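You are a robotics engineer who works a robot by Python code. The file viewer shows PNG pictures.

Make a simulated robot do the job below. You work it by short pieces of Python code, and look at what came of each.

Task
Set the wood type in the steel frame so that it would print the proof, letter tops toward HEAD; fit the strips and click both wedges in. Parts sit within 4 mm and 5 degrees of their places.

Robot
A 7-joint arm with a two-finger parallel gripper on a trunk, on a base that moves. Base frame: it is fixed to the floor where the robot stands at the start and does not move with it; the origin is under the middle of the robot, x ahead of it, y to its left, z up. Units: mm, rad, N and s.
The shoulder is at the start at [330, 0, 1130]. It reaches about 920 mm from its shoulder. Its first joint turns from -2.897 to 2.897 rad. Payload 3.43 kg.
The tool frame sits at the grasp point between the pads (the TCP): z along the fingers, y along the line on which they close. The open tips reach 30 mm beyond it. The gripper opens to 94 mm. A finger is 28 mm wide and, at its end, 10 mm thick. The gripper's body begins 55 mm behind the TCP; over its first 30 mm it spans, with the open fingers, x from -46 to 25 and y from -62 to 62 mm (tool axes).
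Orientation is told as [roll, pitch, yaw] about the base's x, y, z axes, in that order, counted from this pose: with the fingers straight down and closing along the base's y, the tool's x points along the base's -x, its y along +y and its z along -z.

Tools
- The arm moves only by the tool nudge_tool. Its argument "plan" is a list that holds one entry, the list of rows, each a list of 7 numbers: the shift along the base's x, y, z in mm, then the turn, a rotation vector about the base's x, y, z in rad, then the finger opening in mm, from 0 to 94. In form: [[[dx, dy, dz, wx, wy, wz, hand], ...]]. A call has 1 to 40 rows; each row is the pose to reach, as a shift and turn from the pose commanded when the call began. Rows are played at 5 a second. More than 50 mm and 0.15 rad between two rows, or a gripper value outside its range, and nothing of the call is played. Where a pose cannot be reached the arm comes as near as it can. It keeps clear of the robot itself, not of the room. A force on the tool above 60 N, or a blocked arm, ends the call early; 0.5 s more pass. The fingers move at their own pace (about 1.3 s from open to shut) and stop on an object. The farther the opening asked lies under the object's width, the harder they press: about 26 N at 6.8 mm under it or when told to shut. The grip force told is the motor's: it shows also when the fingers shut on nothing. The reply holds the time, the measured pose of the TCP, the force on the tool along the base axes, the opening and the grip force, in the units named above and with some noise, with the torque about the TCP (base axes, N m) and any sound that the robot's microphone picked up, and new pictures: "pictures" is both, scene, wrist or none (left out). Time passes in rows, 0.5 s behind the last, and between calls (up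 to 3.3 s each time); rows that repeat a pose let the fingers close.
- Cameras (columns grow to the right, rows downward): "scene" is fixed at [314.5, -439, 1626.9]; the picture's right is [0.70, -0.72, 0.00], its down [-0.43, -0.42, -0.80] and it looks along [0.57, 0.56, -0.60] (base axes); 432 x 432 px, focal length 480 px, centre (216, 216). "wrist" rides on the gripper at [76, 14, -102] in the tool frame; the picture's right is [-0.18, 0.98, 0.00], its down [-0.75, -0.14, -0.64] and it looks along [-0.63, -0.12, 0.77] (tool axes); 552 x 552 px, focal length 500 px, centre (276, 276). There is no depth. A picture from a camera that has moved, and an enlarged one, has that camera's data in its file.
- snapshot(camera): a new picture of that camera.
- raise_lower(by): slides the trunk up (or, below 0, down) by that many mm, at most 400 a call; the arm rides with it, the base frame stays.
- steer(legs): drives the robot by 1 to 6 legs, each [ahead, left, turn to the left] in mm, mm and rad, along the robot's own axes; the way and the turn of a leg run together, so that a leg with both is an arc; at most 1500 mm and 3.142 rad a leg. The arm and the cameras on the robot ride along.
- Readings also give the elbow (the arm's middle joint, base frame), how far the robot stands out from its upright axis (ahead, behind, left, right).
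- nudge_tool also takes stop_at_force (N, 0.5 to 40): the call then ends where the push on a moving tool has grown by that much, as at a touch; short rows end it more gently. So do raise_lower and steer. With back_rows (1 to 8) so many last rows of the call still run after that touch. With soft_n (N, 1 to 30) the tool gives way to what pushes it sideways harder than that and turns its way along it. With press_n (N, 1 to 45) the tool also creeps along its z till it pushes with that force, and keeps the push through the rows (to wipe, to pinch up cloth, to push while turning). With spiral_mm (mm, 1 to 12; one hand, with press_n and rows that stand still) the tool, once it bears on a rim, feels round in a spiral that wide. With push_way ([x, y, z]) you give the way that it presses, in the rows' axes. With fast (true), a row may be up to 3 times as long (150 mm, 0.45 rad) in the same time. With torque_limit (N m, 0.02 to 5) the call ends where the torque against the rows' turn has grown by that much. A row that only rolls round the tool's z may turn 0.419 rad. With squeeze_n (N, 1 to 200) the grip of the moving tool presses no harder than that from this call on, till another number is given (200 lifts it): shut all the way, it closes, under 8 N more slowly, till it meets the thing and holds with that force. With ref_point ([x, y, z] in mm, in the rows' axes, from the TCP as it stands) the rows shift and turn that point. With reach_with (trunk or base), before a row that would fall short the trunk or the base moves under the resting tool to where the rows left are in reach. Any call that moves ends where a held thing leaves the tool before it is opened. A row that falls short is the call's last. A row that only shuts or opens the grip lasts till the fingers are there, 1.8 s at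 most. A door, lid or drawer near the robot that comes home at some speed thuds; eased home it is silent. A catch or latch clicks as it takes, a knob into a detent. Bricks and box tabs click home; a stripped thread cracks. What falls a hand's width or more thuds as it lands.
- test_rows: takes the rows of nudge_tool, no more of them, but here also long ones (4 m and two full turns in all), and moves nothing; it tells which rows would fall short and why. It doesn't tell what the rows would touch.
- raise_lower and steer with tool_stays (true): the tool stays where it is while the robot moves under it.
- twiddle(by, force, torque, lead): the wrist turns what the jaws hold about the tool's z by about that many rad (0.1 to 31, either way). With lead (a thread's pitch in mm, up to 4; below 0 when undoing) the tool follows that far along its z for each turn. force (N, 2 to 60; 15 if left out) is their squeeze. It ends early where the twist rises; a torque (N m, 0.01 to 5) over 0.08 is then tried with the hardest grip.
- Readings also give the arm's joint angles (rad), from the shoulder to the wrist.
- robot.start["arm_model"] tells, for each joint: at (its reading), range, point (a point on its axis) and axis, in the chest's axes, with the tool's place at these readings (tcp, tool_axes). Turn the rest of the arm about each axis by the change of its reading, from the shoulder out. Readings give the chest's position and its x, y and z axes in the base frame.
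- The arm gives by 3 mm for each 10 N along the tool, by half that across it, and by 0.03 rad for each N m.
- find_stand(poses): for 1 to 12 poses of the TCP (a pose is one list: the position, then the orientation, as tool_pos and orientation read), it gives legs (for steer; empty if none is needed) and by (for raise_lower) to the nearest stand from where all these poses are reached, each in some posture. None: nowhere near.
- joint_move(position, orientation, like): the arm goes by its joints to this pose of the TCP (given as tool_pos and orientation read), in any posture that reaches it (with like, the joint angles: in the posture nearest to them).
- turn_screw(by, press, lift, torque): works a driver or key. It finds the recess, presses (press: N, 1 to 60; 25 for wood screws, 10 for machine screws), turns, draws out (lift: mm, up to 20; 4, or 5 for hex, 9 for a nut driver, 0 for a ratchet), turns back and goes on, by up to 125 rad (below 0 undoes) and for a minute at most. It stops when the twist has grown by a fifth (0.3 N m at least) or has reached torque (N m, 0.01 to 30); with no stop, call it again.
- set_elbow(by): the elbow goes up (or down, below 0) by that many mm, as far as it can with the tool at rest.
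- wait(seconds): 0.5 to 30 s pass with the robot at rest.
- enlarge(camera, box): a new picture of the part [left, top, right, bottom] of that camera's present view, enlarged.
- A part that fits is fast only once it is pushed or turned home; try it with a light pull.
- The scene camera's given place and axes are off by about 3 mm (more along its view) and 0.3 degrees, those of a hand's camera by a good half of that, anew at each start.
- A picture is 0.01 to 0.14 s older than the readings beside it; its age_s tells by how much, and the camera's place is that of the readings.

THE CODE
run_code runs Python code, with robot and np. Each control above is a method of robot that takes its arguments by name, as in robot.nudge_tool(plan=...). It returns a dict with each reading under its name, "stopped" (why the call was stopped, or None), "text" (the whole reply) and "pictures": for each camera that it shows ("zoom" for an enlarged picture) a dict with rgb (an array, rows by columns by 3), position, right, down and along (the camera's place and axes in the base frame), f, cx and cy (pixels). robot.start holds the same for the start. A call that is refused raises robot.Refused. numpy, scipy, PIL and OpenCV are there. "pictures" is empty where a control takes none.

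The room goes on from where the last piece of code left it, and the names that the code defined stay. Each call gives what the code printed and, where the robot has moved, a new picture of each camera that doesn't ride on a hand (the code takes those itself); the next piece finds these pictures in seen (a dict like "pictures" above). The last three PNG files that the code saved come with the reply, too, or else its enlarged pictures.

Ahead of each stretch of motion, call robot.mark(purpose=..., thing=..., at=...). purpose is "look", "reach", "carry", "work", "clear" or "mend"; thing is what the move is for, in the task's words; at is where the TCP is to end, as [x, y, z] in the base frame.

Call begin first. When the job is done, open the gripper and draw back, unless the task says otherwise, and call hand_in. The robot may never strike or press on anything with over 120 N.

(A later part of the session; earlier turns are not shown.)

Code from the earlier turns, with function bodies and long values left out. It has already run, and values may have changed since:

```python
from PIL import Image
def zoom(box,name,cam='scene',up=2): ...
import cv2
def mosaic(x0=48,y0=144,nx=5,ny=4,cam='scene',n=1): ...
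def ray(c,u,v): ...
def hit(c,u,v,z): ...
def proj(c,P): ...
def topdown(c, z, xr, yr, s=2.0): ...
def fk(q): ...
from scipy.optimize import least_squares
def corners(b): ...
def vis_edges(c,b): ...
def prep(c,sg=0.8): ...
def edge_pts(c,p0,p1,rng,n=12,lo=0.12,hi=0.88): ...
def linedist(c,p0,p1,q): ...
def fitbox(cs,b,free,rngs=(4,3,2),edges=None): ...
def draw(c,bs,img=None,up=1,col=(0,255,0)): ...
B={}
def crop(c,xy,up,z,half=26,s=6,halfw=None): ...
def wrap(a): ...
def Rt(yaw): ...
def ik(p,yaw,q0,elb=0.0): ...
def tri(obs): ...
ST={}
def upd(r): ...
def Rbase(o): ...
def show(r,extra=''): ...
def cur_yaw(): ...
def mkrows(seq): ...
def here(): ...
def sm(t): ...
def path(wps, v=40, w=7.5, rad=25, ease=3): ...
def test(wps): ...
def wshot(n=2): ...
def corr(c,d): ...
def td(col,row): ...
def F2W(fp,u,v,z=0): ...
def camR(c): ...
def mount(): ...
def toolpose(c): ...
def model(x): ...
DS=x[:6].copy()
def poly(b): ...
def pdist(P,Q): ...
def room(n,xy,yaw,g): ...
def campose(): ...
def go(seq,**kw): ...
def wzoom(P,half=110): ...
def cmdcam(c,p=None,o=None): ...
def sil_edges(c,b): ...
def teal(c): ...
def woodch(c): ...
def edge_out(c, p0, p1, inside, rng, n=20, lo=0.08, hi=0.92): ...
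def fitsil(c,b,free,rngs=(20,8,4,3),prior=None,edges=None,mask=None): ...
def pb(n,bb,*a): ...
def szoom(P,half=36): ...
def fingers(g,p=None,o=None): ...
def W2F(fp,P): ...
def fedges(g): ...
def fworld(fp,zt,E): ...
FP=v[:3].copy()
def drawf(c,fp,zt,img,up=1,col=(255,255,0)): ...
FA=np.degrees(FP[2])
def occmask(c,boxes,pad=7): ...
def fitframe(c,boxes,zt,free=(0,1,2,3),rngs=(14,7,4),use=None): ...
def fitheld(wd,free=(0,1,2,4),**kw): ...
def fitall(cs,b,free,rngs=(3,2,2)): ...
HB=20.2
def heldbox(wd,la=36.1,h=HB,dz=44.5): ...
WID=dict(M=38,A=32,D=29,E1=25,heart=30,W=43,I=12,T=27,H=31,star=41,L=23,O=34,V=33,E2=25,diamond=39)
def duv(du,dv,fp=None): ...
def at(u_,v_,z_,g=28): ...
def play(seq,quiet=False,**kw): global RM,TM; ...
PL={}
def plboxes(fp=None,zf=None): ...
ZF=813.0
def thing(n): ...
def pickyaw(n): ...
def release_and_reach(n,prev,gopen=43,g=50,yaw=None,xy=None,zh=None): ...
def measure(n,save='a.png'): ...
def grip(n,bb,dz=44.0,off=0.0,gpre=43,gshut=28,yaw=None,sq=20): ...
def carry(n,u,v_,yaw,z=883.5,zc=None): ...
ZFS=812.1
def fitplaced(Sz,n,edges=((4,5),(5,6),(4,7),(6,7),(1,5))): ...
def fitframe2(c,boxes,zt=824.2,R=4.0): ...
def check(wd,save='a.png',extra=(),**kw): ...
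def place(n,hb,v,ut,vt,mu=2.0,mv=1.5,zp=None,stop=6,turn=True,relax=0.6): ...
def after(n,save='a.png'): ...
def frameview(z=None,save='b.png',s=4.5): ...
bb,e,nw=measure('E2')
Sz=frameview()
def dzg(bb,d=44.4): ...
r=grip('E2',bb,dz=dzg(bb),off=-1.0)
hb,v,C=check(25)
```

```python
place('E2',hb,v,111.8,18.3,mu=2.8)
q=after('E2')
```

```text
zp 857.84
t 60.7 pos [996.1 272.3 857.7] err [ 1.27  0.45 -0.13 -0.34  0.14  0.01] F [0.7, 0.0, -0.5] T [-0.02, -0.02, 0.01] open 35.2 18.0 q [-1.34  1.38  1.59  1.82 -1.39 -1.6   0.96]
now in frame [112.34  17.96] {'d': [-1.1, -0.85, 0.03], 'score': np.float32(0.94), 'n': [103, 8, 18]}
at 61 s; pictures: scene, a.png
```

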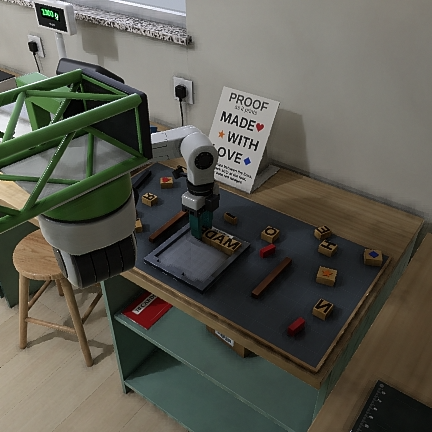

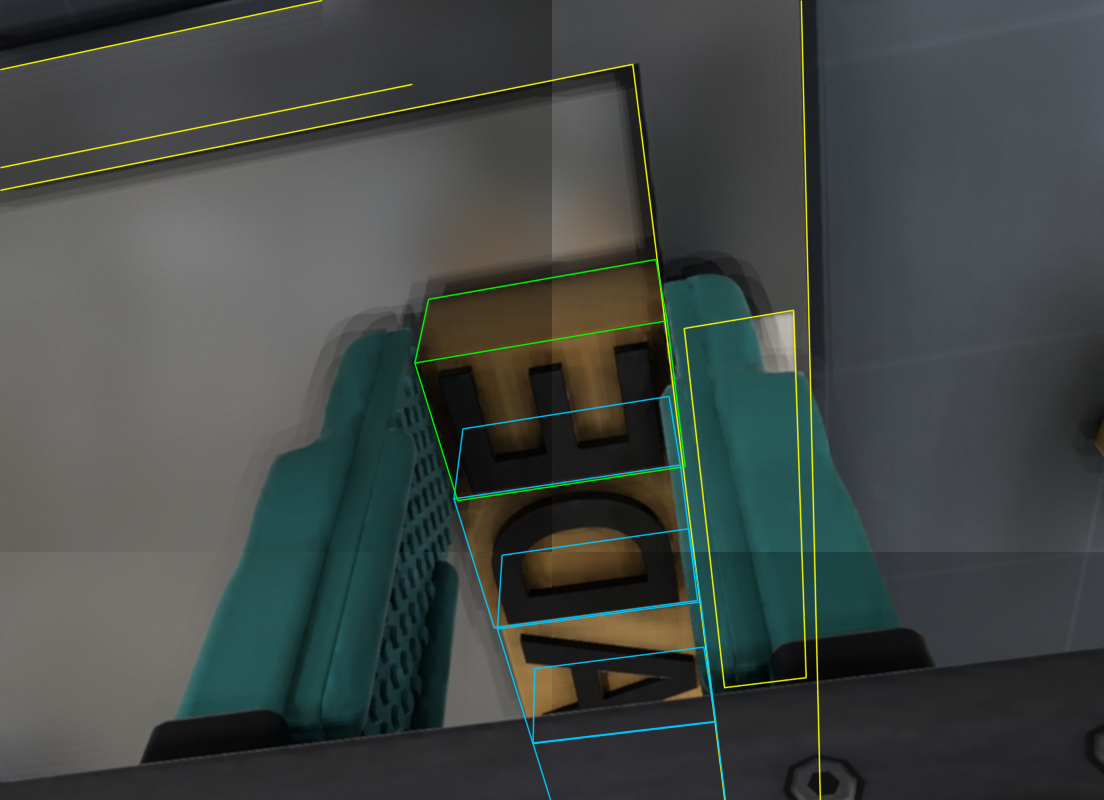

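```python
PL['E2']=(112.3,18.1,36,25,HB);PL['D']=(85.2,18.5,36,29,HB)
release_and_reach('heart','E2')
bb,e,nw=measure('heart')
Sz=frameview()
for n in PL: print(n,np.round(fitplaced(Sz,n),2))
```

```text
t 67.2 pos [1090.6  526.4  881.4] err [-2.26  0.55  1.35  0.04 -0.18 -0.09] F [-0.4, -0.2, 0.3] T [0.01, -0.02, -0.04] open 49.8 0.2 q [-1.16  1.41  1.33  0.8  -1.29 -1.62 -0.47]
heart [1092.68  523.92] 139.74 [ 36.1   29.76 810.15  20.2 ] [  0.03 120.  ]
   moved [-0.19 -1.9 ] -0.0
M [19.56 18.33 -0.83]
A [54.62 17.7   0.23]
D [85.09 19.27 -1.81]
E2 [111.65  19.14   0.01]
at 67 s; pictures: scene, a.png, b.png
```

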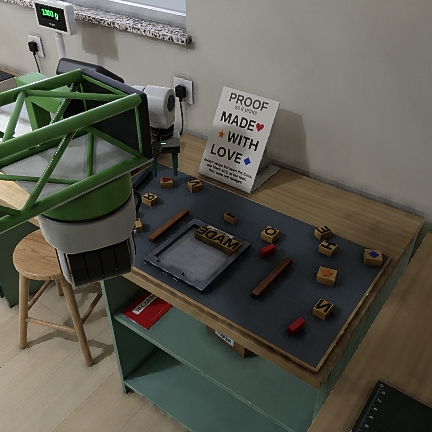

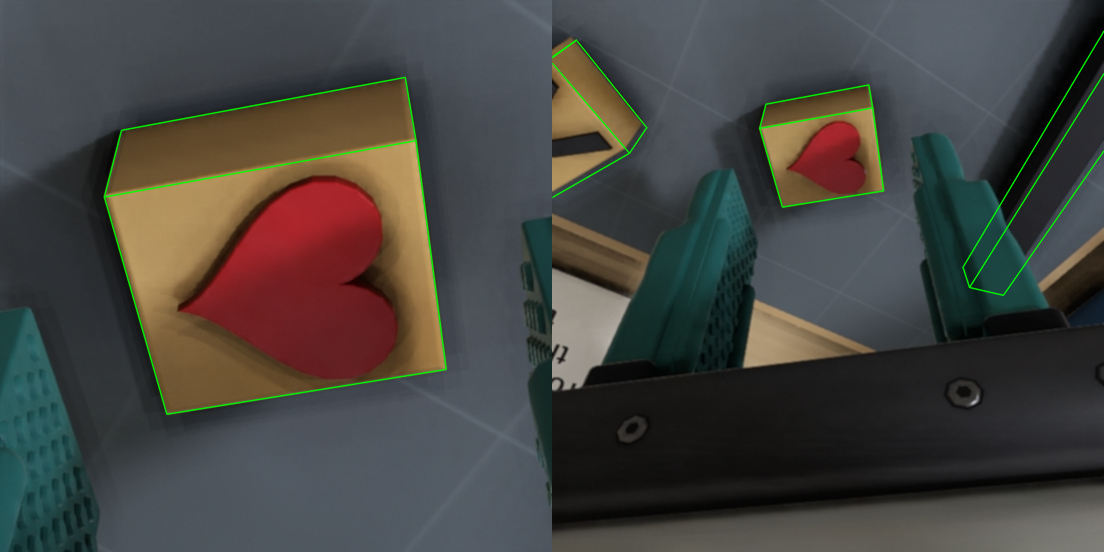

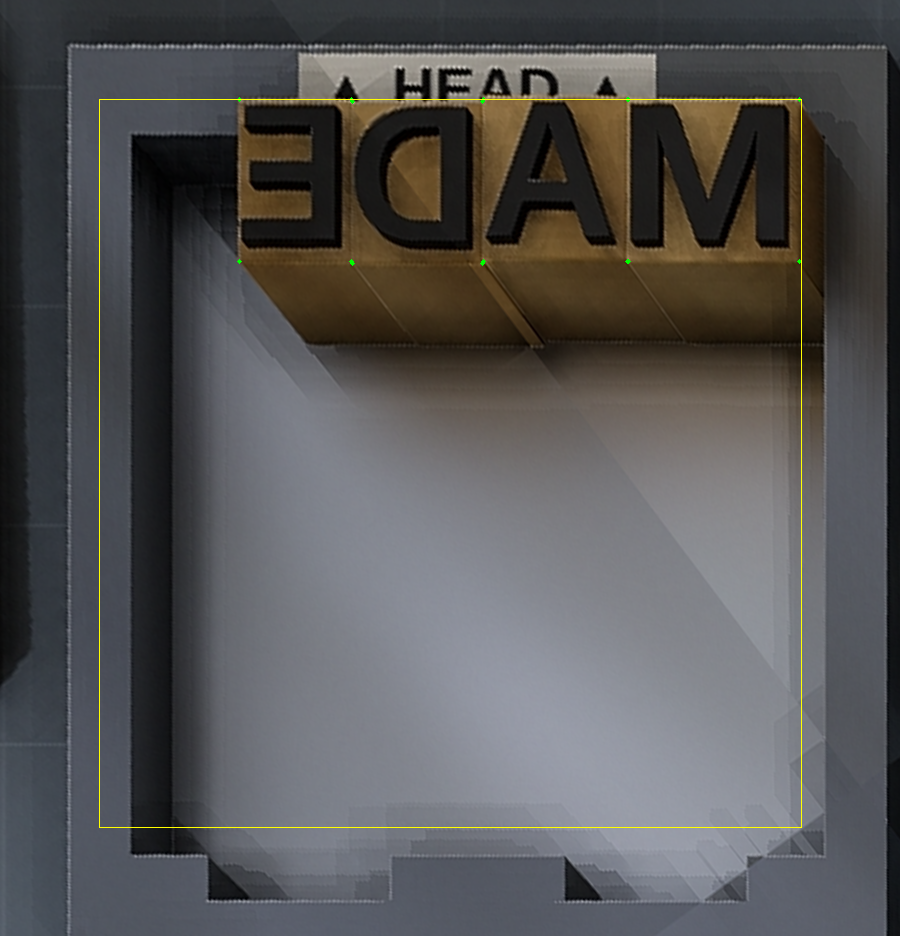

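```python
def grip(n,bb,dz=44.4,off=0.0,gpre=43,gshut=28,yaw=None,sq=20):
    B[n]=bb.copy();yw=pickyaw(n) if yaw is None else yaw;er=ST['pm']-ST['p']
    zg=0.5*(810.5+bb[5]+0.3*er[2])+dz
    xy=bb[:2]+0.5*er[:2]+off*np.array([np.cos(np.radians(yw)),np.sin(np.radians(yw))])
    robot.mark(purpose='reach',thing=thing(n),at=[xy[0],xy[1],zg])
    seq=path([[xy[0],xy[1],zg+10,yw,gpre+3],[xy[0],xy[1],zg,yw,gpre]],v=24,ease=2)
    seq+=[np.array([xy[0],xy[1],zg,yw,gshut])]
    return go(seq,squeeze_n=sq)
PL['E2']=(112.0,18.7,36,25,HB);PL['D']=(85.0,18.9,36,29,HB);PL['A']=(54.4,18.0,36,32,HB)
r=grip('heart',bb,off=0.3)
assert 33<r['opening']<37
carry('heart',124.6+15+2.5,19.7,FA-90)
hb,v,C=check(30)
```

```text
t 69.8 pos [1091.5  525.2  855.1] err [-0.33  0.77  0.22  0.02  0.02 -0.08] F [0.6, -0.2, -1.0] T [0.02, 0.0, 0.0] open 34.9 18.4 q [-1.16  1.37  1.34  0.79 -1.26 -1.59 -0.47]
t 74.8 pos [991.3 301.  884. ] err [ 0.86  0.27  0.45 -0.09  0.08  0.2 ] F [0.8, 1.2, -0.6] T [0.01, 0.01, 0.04] open 34.9 18.4 q [-1.38  1.38  1.5   1.81 -1.4  -1.68  1.03]
held in tool [  0.53   0.03 -45.27] e 0.24 71 | frame {'d': [-1.62, -0.19, -0.13], 'score': np.float32(0.85), 'n': [159, 0, 20]}
centre in frame [141.55  18.  ] yaw 0.01 bottom over floor 25.55
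at 75 s; pictures: scene, a.png
```

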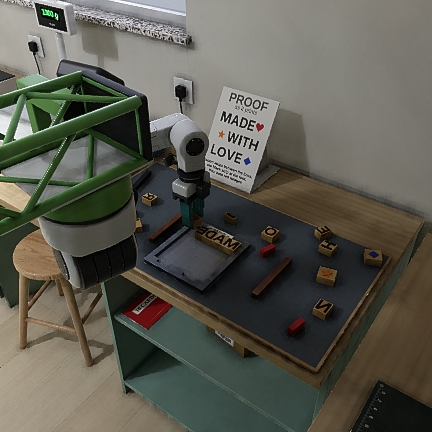

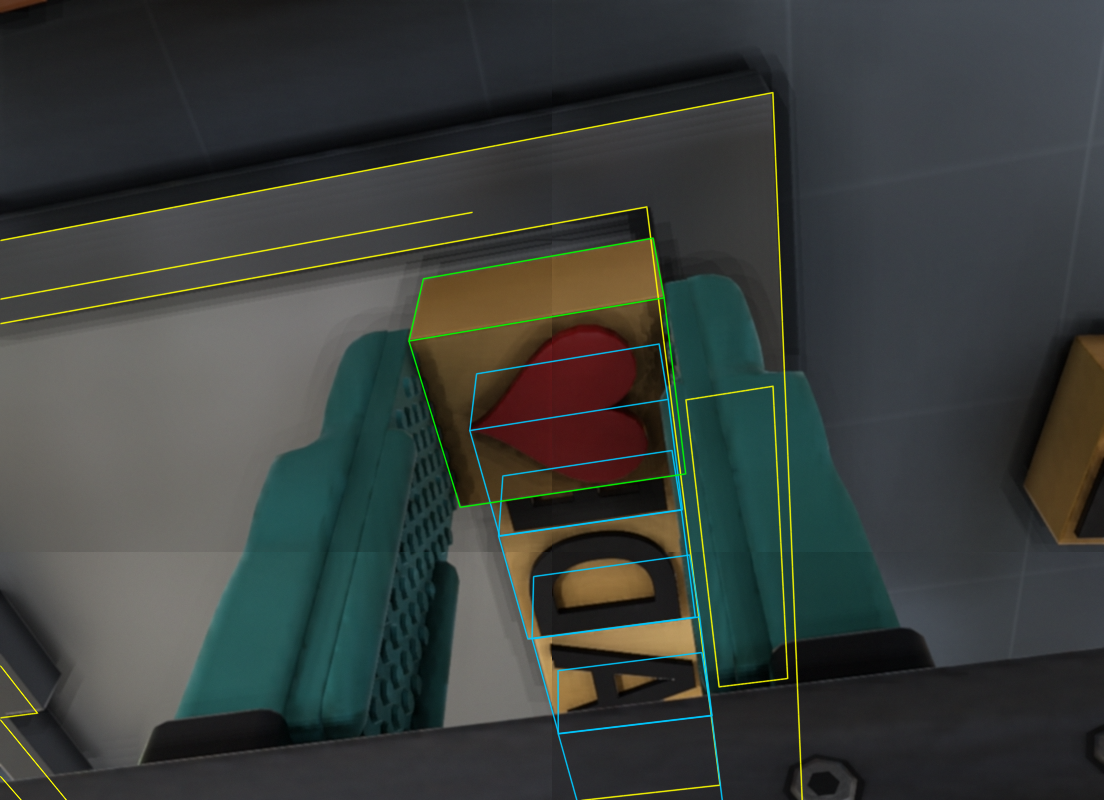

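```python
def place_last(n,hb,v,ut,vt,mu=1.7,mv=1.5,stop=6,relax=0.5):
    uv=W2F(v,hb[:2]);p0=ST['p'].copy();g=ST['gc'];yw=cur_yaw()-0.6*wrap(np.degrees(hb[2]-v[2])*2)/2
    zp=ZF-ST['inh'][2]-0.1;p0[:2]+=relax*(ST['pm']-ST['p'])[:2]
    def at(du,dv,z_):
        p=p0+duv(ut+du-uv[0],vt+dv-uv[1]);return np.array([p[0],p[1],zp+z_,yw,g])
    seq=[at(mu,mv,22.5),at(mu,mv,19),at(mu*0.7,mv,16.5),at(mu*0.2,mv,15),at(-0.1,mv,13.8),at(-0.1,mv,12.4),at(0,mv,10.5),at(0,mv,7.5),at(0,mv*0.9,4),at(0,mv*0.6,1.5),at(0,mv*0.25,0.3),at(0,0,0)]
    robot.mark(purpose='carry',thing=thing(n),at=list(seq[-1][:3]));print('zp',round(zp,2))
    return go(seq,stop_at_force=stop)
place_last('heart',hb,v,139.7,18.3)
q=after('heart')
```

```text
zp 858.17
t 77.3 pos [991.1 298.9 858.4] err [ 0.21 -0.14  0.21 -0.18  0.22  0.05] F [0.4, 0.4, 0.4] T [0.0, 0.0, 0.02] open 34.9 18.1 q [-1.39  1.34  1.54  1.8  -1.36 -1.66  1.03]
now in frame [139.72  18.62] {'d': [-0.88, -0.05, -0.15], 'score': np.float32(0.88), 'n': [111, 0, 18]}
at 77 s; pictures: scene, a.png
```

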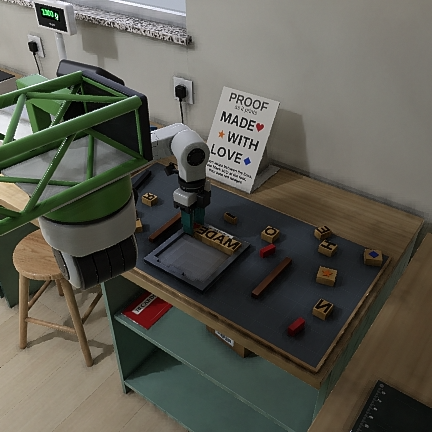

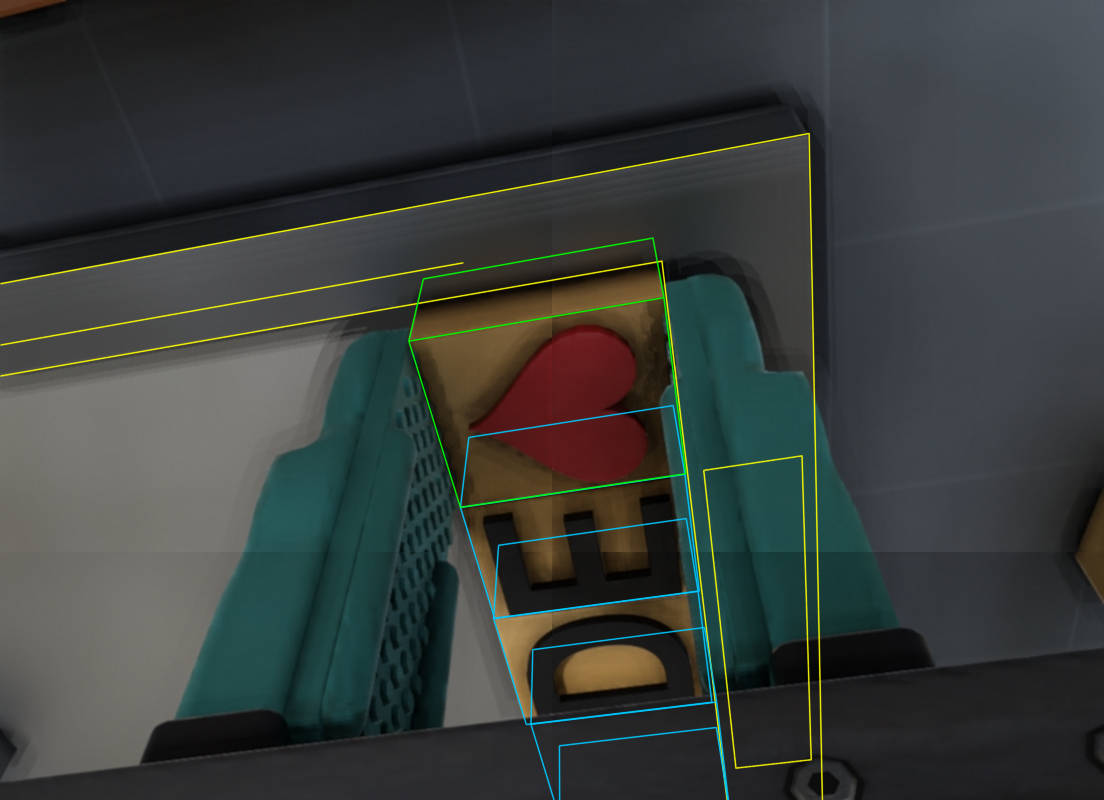

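```python
PL['heart']=(139.7,18.6,36,30,HB)
def stripxy(n,off=22):
    b=B[n];return b[:2]+off*np.array([np.cos(b[2]),np.sin(b[2])])
B['b1'][3:5]=154.1,15.9;B['b2'][3:5]=154.1,15.9
release_and_reach('b1','heart',g=32,yaw=np.degrees(B['b1'][2]),xy=stripxy('b1'),zh=872)
def measure_strip(n,save='a.png'):
    b=B[n].copy();C=cmdcam(wshot(2));b[5]=810.6
    bb,e,nw=fitsil(C,b,[0,1,2,5],rngs=(20,10,5,3),prior=[5,5,0.1,0.3,0.3,0.3,0.5],mask=lambda q:q[1]<680);pb(n,bb,e,nw);print('   moved',(bb[:2]-b[:2]).round(2),np.degrees(bb[2]-b[2]).round(2))
    Image.fromarray(draw(C,[bb])).save(save);return bb
bb=measure_strip('b1')
Sz=frameview()
for n in PL: print(n,np.round(fitplaced(Sz,n),2))
```

```text
t 82.2 pos [985.1 370.9 871.3] err [ 0.24  0.52 -0.73 -0.19 -0.01 -0.15] F [0.6, 0.1, -0.1] T [-0.01, 0.01, -0.02] open 31.9 0.1 q [-1.48  1.32  1.46  1.69 -1.34 -1.71 -0.35]
b1 [963.29 365.11] 9.78 [154.1   15.9  810.62  13.48] [ 0.28 67.  ]
   moved [ 0.12 -1.65] 0.27
M [19.32 18.46 -0.38]
A [54.76 17.9  -0.41]
D [85.24 19.15 -0.46]
E2 [112.03  18.86   1.35]
heart [140.24  18.43  -1.88]
at 82 s; pictures: scene, a.png, b.png
```

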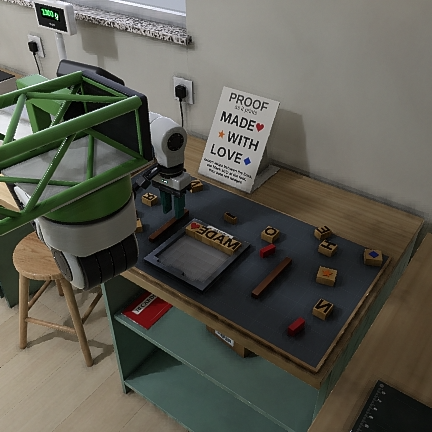

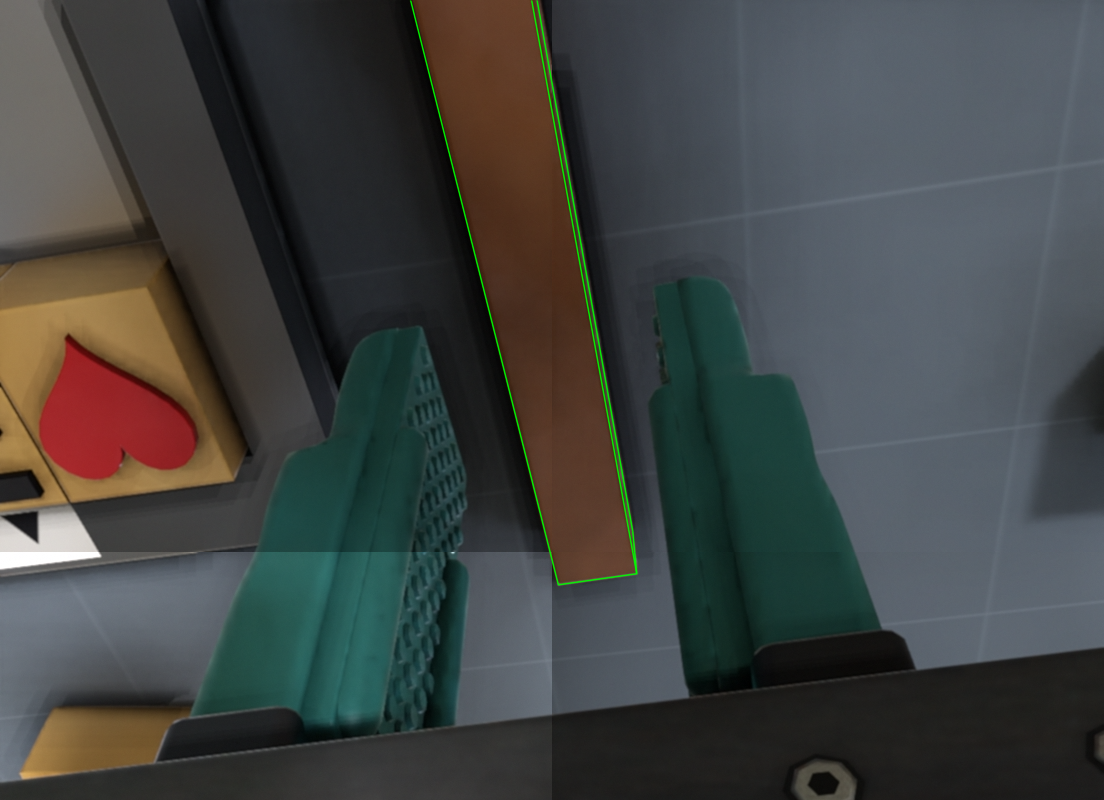

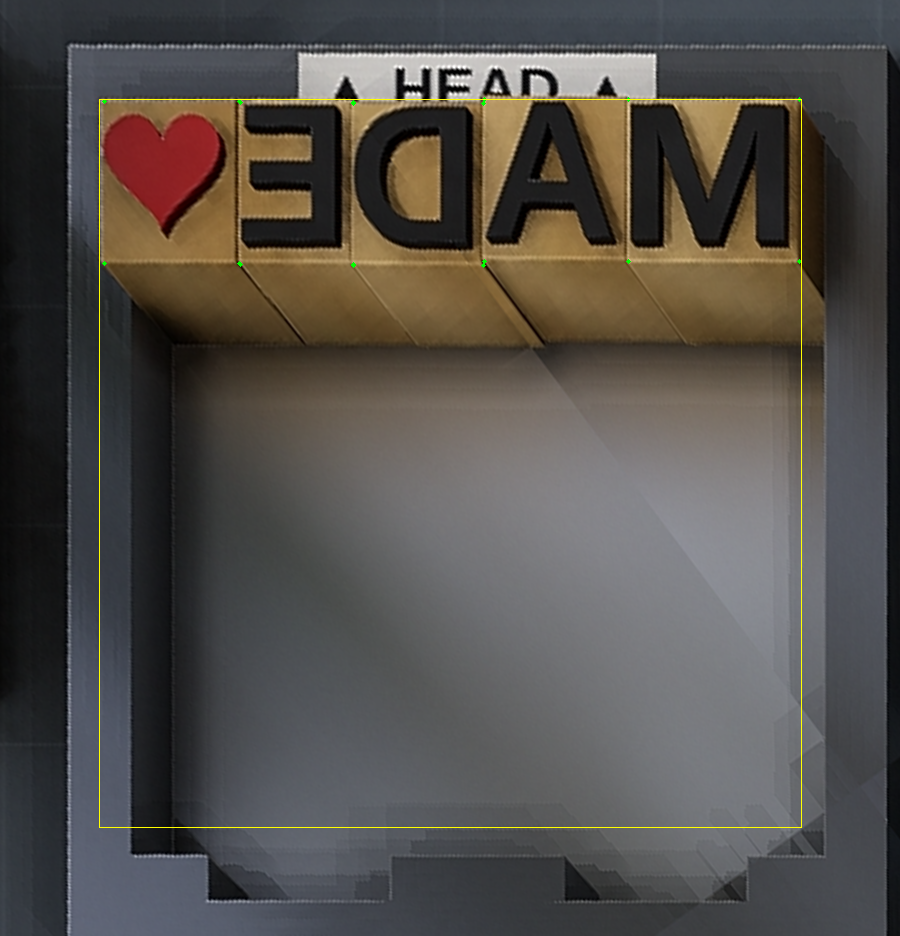

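```python
r=grip('b1',bb,dz=35,off=22,gpre=25,gshut=8,yaw=np.degrees(bb[2]))
assert 12<r['opening']<17
carry('b1',56,61,FA-90,z=863.5,zc=888)
def check_strip(n,dz=35,off=22,save='a.png',fit=True):
    C=cmdcam(wshot(3));a=ST['o'][2];ex=np.array([np.cos(a),np.sin(a)])
    hb=np.array([*(ST['p'][:2]-off*ex),a,154.1,15.9,ST['p'][2]-dz,13.5])
    if fit: hb,e,nw=fitsil(C,hb,[0,1,2],rngs=(20,10,5,3),mask=lambda q:q[1]<1075)
    else: e=nw=0;hb[:2]=ST['p'][:2]+Rbase(ST['o']).apply([*ST['inh'][:2],0])[:2]
    ST['inh']=Rbase(ST['o']).inv().apply([*(hb[:2]-ST['p'][:2]),hb[5]-ST['p'][2]])
    v,info=fitframe2(C,[hb])
    print('held in tool',ST['inh'].round(2),np.degrees(hb[2]-a).round(2),'e',round(e,2),round(nw),'| frame',info)
    print('centre in frame',W2F(v,hb[:2]).round(2),'yaw',round(wrap(np.degrees(hb[2]-v[2])*2+180)/2,2),'bottom over floor',round(hb[5]-v[3]+11.5,2))
    img=drawf(C,v[:3],v[3],C['rgb'].copy());draw(C,plboxes(v[:3],v[3]-11.5),img=img,col=(0,200,255))
    Image.fromarray(draw(C,[hb],img=img)).save(save)
    return hb,v,C
hb,v,C=check_strip('b1')
Sz=frameview(z=823.56)
```

```text
t 84.6 pos [984.3 369.  844.7] err [-0.78 -0.08 -0.75 -0.11 -0.08  0.  ] F [-0.8, 0.7, 0.1] T [0.05, -0.02, 0.02] open 14.6 17.5 q [-1.48  1.28  1.49  1.69 -1.29 -1.68 -0.35]
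t 88.6 pos [961.2 209.9 863.2] err [-0.13  0.09 -0.3  -0.07 -0.07  0.02] F [-0.1, -0.3, -0.5] T [-0.02, -0.01, 0.0] open 14.6 16.9 q [-1.3   1.35  1.58  2.02 -1.37 -1.65  0.73]
held in tool [-22.08  -0.1  -35.  ] -0.03 e 0.26 20 | frame {'d': [-1.09, 0.18, -0.47], 'score': np.float32(0.82), 'n': [85, 44, 71]}
centre in frame [77.77 60.15] yaw 0.24 bottom over floor 15.78
at 89 s; pictures: scene, a.png, b.png
```

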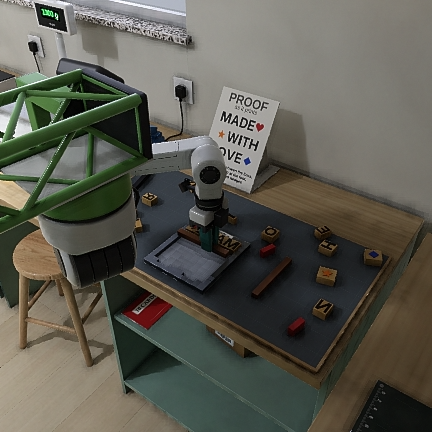

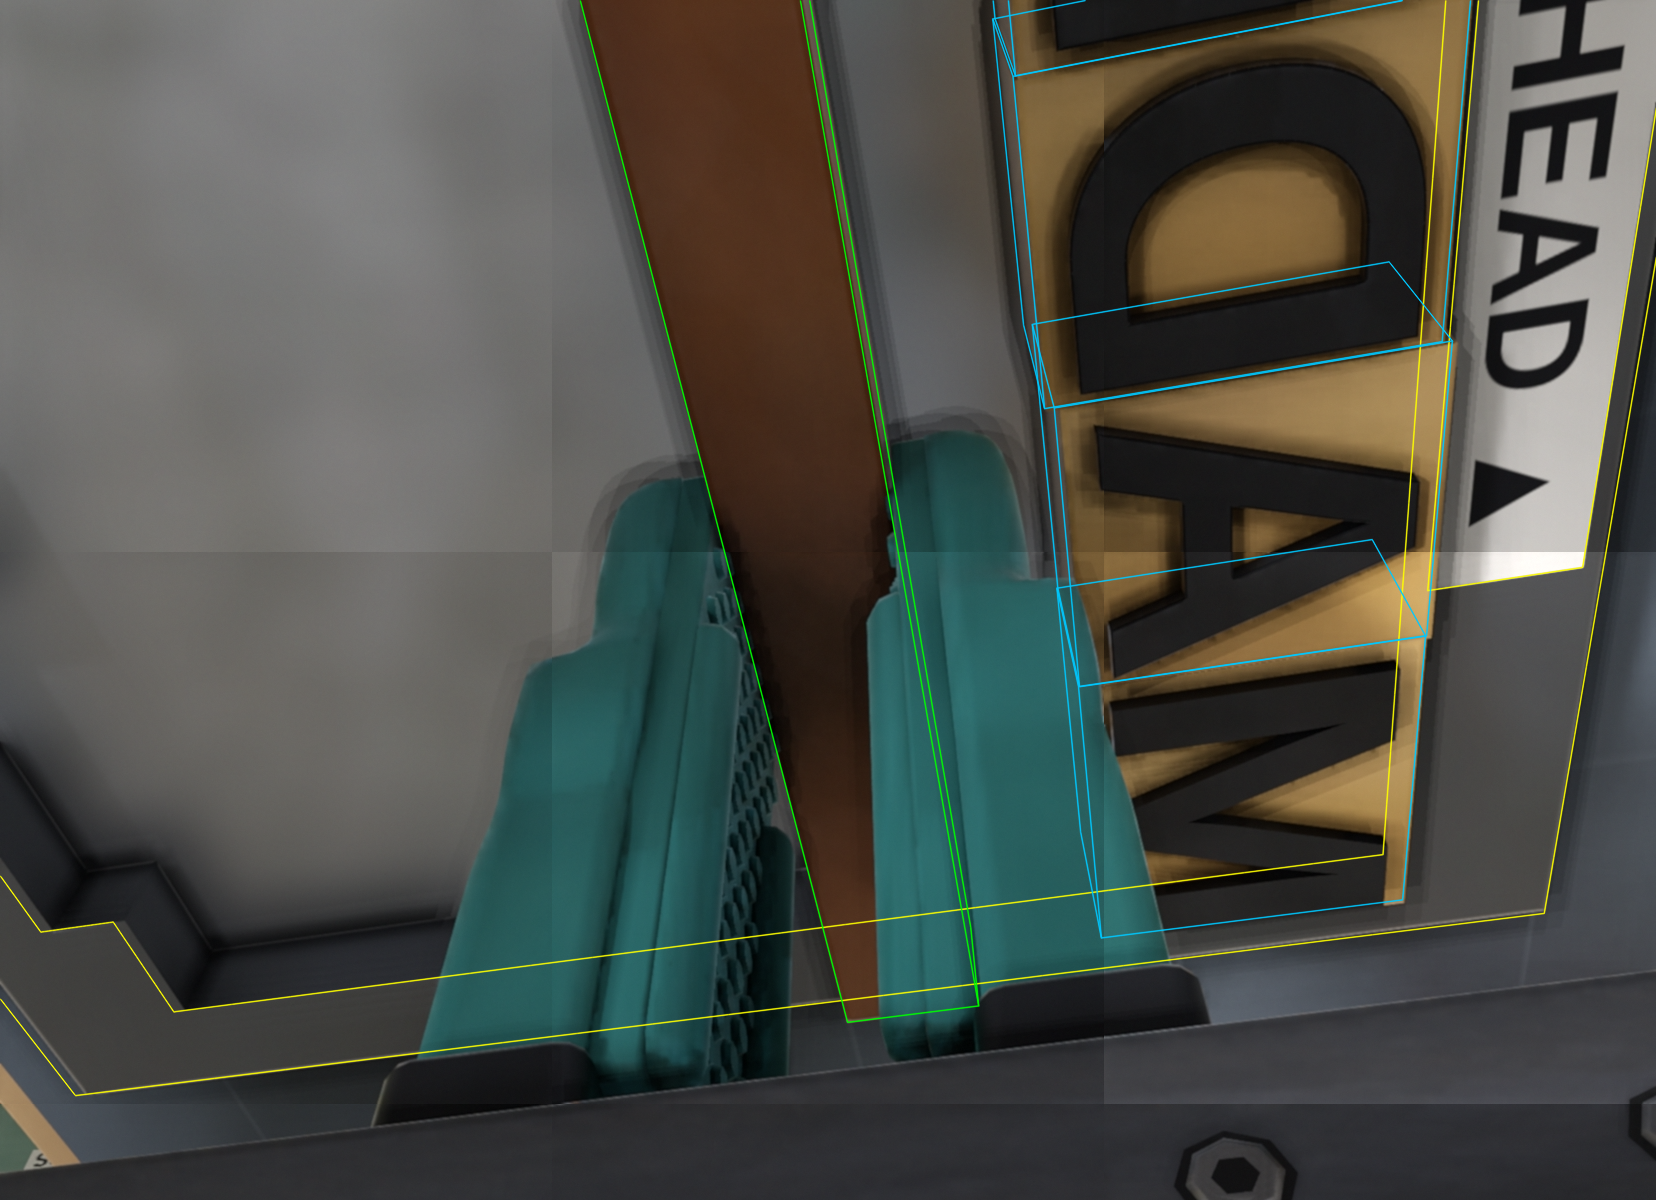

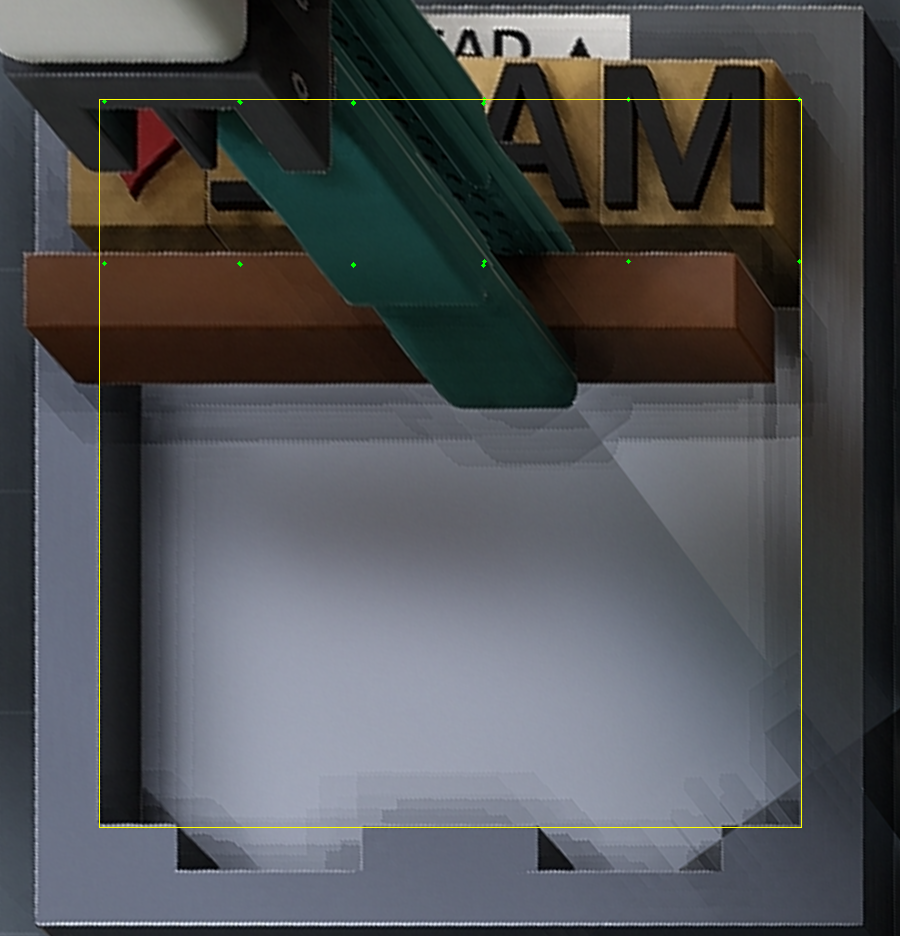

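```python
for zt in (825,824.2,823.5,822.8,822.1,821.4):
    v_,info=fitframe2(C,[hb],zt=zt,R=2.5);print(zt,info,W2F(v_,hb[:2]).round(2))
def strip_scene(Sz,u,v_,z,free=(0,2,5)):
    # u, yaw and height of a strip from the scene camera, with v given
    p=np.array([u,v_,0,z],float)
    def box(p): return np.array([*F2W(FP,p[0],p[1])[:2],FP[2]+np.pi/2+p[2],154.1,15.9,p[3],13.5])
    for rng in (8,4,3):
        b=box(p);K=corners(b);obs=[]
        for i,j in sil_edges(Sz,b):
            if abs(K[i][2]-K[j][2])<1 and K[i][2]>b[5]+1 and np.linalg.norm(K[i]-K[j])>50: continue
            e=edge_out(Sz,K[i],K[j],K.mean(0),rng)
            if e: obs.append((i,j,np.array([q for q,_ in e]),np.array([w_ for _,w_ in e])))
        def res(x):
            K=corners(box([x[0],v_,x[1],x[2]]));return np.concatenate([linedist(Sz,K[i],K[j],q)*w_ for i,j,q,w_ in obs])
        r=least_squares(res,p[[0,2,3]],loss='cauchy',f_scale=0.5,x_scale=[1,0.01,1]);p[[0,2,3]]=r.x
    return p,box(p)
for vv in (60.0,60.5):
    p,bx=strip_scene(Sz,79,vv,829);print(p.round(3),'above rim',round(p[3]-823.56,2))
```

```text
825 {'d': [-1.44, 0.78, -0.56], 'score': np.float32(0.79), 'n': [82, 41, 67]} [77.13 59.9 ]
824.2 {'d': [-1.09, 0.18, -0.47], 'score': np.float32(0.82), 'n': [85, 44, 71]} [77.77 60.15]
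823.5 {'d': [-0.7, -0.32, -0.3], 'score': np.float32(0.86), 'n': [87, 44, 71]} [78.32 60.43]
822.8 {'d': [-0.36, -0.84, -0.27], 'score': np.float32(0.98), 'n': [88, 45, 71]} [78.87 60.69]
822.1 {'d': [0.01, -1.35, -0.17], 'score': np.float32(0.89), 'n': [90, 46, 71]} [79.42 60.97]
821.4 {'d': [0.38, -1.84, -0.11], 'score': np.float32(0.88), 'n': [92, 47, 71]} [79.97 61.26]
[ 79.579  60.      0.    829.021] above rim 5.46
[ 79.202  60.5    -0.001 829.582] above rim 6.02
at 89 s; pictures: none, as the robot has not moved
```

```python
def lower_strip(n,du,dv,zs,stop=4,dyaw=0):
    p0=ST['p'].copy();g=ST['gc'];yw=cur_yaw()+dyaw;p=p0+duv(du,dv)
    seq=[np.array([p[0],p[1],z_,yw,g]) for z_ in zs]
    robot.mark(purpose='carry',thing=thing(n),at=list(seq[-1][:3]))
    return go(seq,stop_at_force=stop)
r=lower_strip('b1',-1.0,0,[862.5,860.5,858.8,857.3,855.5,853,850.3,848.2,847,846.4])
Sz=frameview(z=823.56)
```

```text
t 91.1 pos [961.9 208.3 847. ] err [ 0.    0.    0.   -0.01 -0.1   0.2 ] F [0.7, -0.9, 0.5] T [-0.01, 0.0, -0.02] open 14.6 17.2 q [-1.31  1.33  1.61  2.01 -1.34 -1.63  0.74]
   >> stopped in row 10: the force on the tool changed by as much as was asked; the commanded pose now lies on the row's line, as far along as the tool got
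at 91 s; pictures: scene, b.png
```

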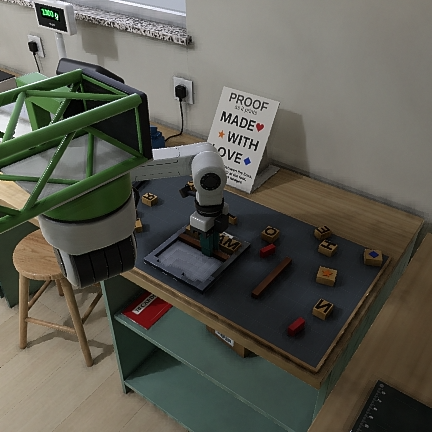

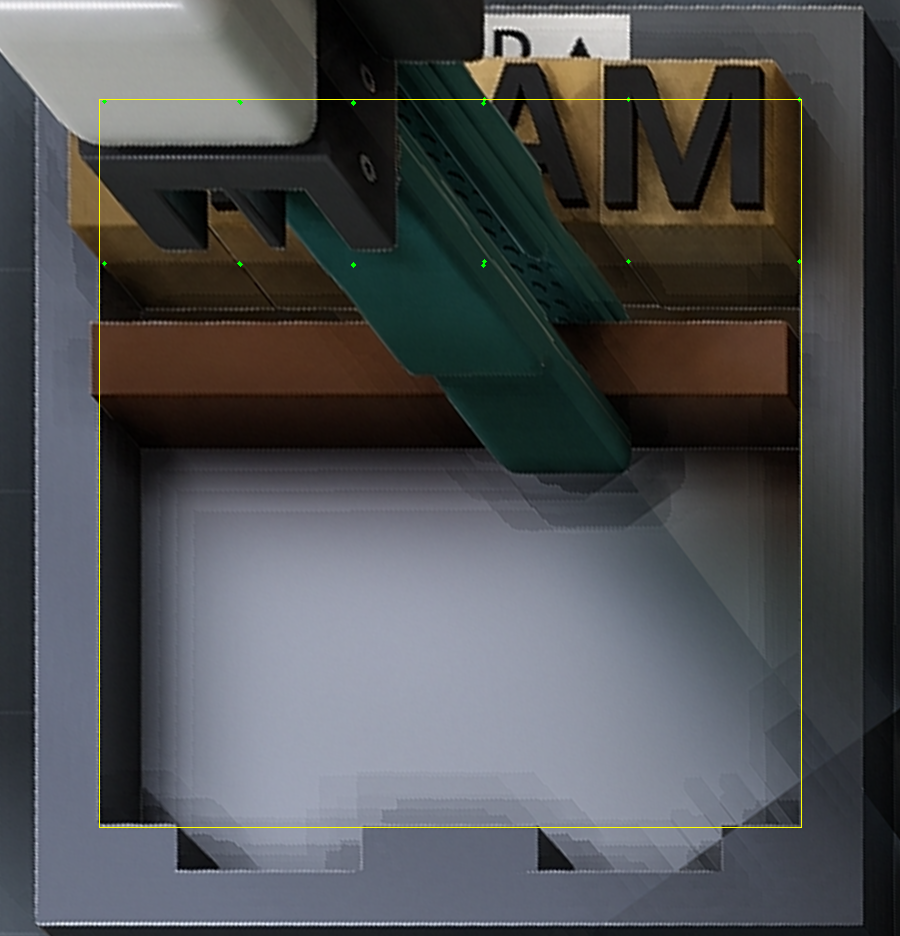

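```python
def push_strip(n,uv_tcp,v_strip,v_goal,stop=4):
    p0=ST['p'].copy();y0=cur_yaw();zf=p0[2]
    robot.mark(purpose='work',thing=thing(n),at=list(p0+duv(78-uv_tcp[0],v_goal+8+11.5-uv_tcp[1])))
    play([np.r_[p0,y0,22]],quiet=True);p0=ST['p'].copy()
    def at(u_,v_,z_,g): p=p0+duv(u_-uv_tcp[0],v_-uv_tcp[1]);return np.array([p[0],p[1],z_,y0,g])
    vb=v_strip+8+3+11.5
    seq=[at(uv_tcp[0],uv_tcp[1],zf+4,22),at(uv_tcp[0],uv_tcp[1],zf+11,22),at(uv_tcp[0]+2,uv_tcp[1]+1,zf+16,20),at(uv_tcp[0]+8,uv_tcp[1]+8,zf+18,8),at(72,vb-5,zf+18,2),at(77,vb,zf+17,2),at(78,vb+0.5,zf+13,2),at(78,vb+0.5,zf+7,2),at(78,vb,zf+2,2),at(78,vb-2,zf,2)]
    go(seq)
    vg=v_goal+8+11.5;vs=list(np.linspace(vb-2,vg+3,5)[1:])+list(np.arange(vg+2,vg-2.3,-0.6))
    p1=ST['p'].copy();p0=p0+(p1-seq[-1][:3])
    r=go([at(78,x,p1[2],2) for x in vs],stop_at_force=stop);print(np.round(vs,1))
    return r
r=push_strip('b1',(56,60.7),60.7,44)
Sz=frameview(z=826)
C=cmdcam(wshot(2));Image.fromarray(C['rgb']).save('a.png')
```

```text
t 94.3 pos [936.4 226.6 857. ] err [-2.19 -0.78  9.99 -0.2  -0.42  0.07] F [-7.1, -1.4, 25.2] T [0.07, -0.05, 0.07] open 1.4 0.1 q [-1.4   1.34  1.61  2.07 -1.34 -1.65  0.77]
t 95.3 pos [938.7 228.3 857.2] err [ 0.    0.    0.   -0.1  -0.52  0.18] F [0.4, 1.0, -0.3] T [-0.01, 0.01, 0.02] open 2.4 0.1 q [-1.4   1.34  1.6   2.07 -1.34 -1.65  0.77]
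   >> stopped in row 2: the force on the tool changed by as much as was asked; the commanded pose now lies on the row's line, as far along as the tool got
[77.5 73.8 70.2 66.5 65.5 64.9 64.3 63.7 63.1 62.5 61.9 61.3]
at 95 s; pictures: scene, b.png, a.png
```

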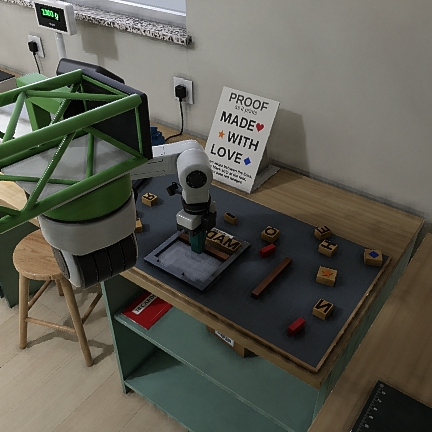

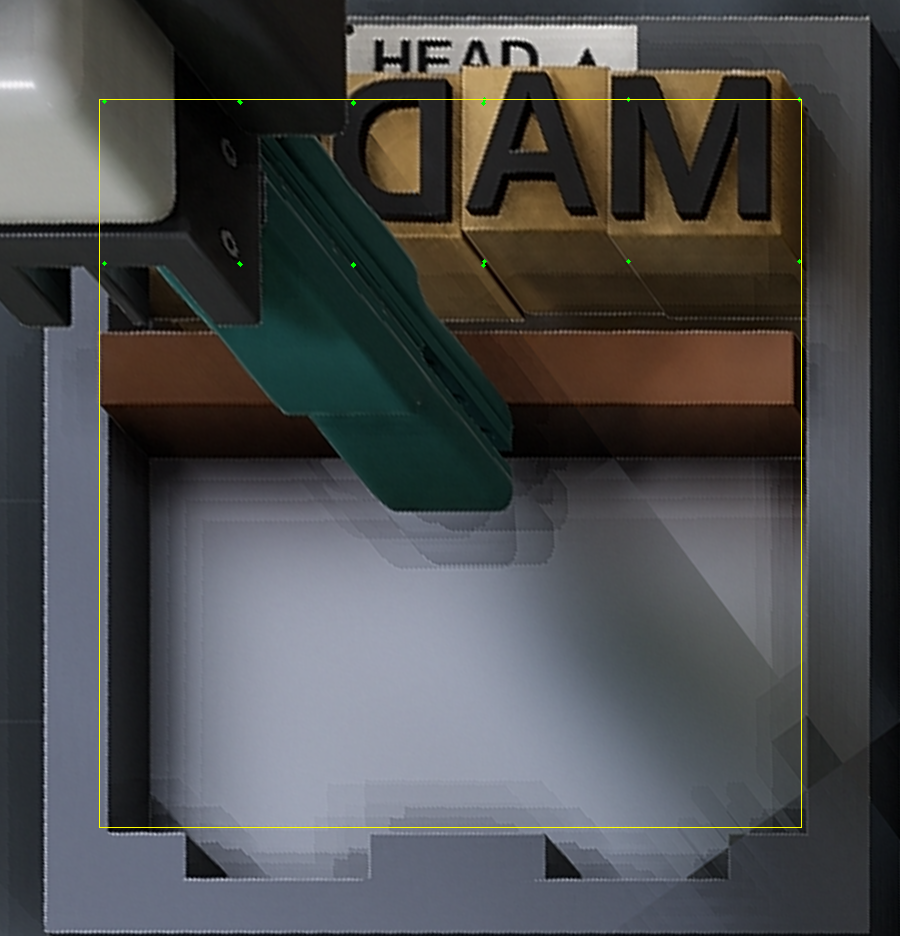

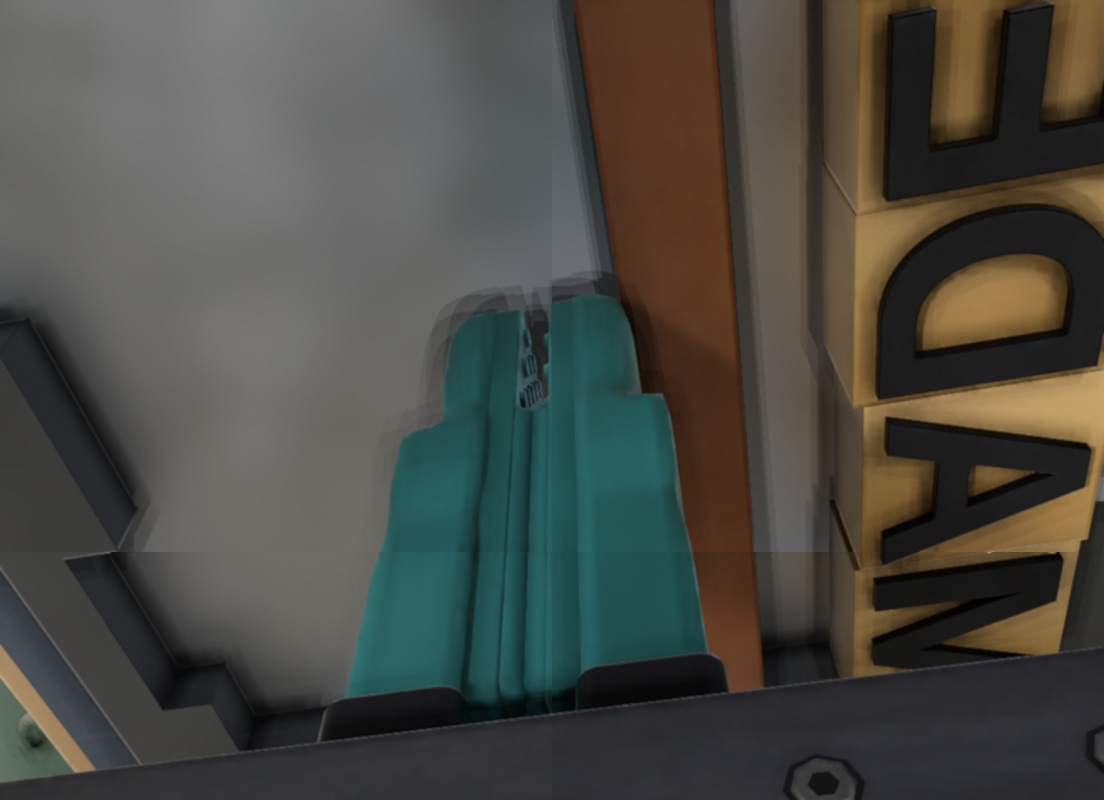

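```python
print(ST['r']['text'])
PL['b1']=(78,60.7,16,154,14)
for zt in (824,823.2,822.4):
    v_,info=fitframe2(C,[],zt=zt,R=5);print(zt,info,'tcp in frame',W2F(v_,ST['p']).round(2))
v_,info=fitframe2(C,[],zt=823.2,R=5)
img=drawf(C,v_[:3],v_[3],C['rgb'].copy());draw(C,plboxes(v_[:3],v_[3]-11.7),img=img,col=(0,200,255));draw(C,fingers(2.4),img=img)
Image.fromarray(img).save('a.png')
z=szoom(F2W(FP,78,75,828),half=14);Image.fromarray(draw(z,fingers(2.4)+plboxes(FP,ZFS)[-1:],up=2)).save('b.png')
```

```text
clock: 95.3
tool_pos: [939.5, 228.6, 856.3]
orientation: [0.008, -0.003, -1.431]
wrist_force: [0.4, 1.0, -0.3]
wrist_torque: [-0.01, 0.01, 0.02]
opening: 2.4
finger_force: 0.1
joint angles: [-1.401, 1.335, 1.602, 2.072, -1.344, -1.646, 0.77]
elbow: [695.9, 452.2, 1043.9]
joints allow a turn about the tool's z of: [1.222, -3.84]
trunk travel left (down, up): [-325.0, 285.0]
robot x, y, heading: [272.0, 99.9, 0.005]
stands out: [756.0, 450.0, 428.0, 323.0]
chest position: [597.1, 102.8, 1129.5]
chest axes: [[1.0, 0.0046, -0.0001], [-0.0046, 1.0, -0.0001], [0.0001, 0.0001, 1.0]]
stopped in row 2: the force on the tool changed by as much as was asked; the commanded pose now lies on the row's line, as far along as the tool got
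824 {'d': [0.17, -1.69, -0.06], 'score': np.float32(0.57), 'n': [69, 0, 100]} tcp in frame [79.04 80.78]
823.2 {'d': [0.28, -1.79, 0.09], 'score': np.float32(0.57), 'n': [70, 0, 101]} tcp in frame [79.16 80.87]
822.4 {'d': [0.43, -2.46, 0.17], 'score': np.float32(0.53), 'n': [72, 0, 104]} tcp in frame [79.84 80.93]
at 95 s; pictures: a.png, b.png
```

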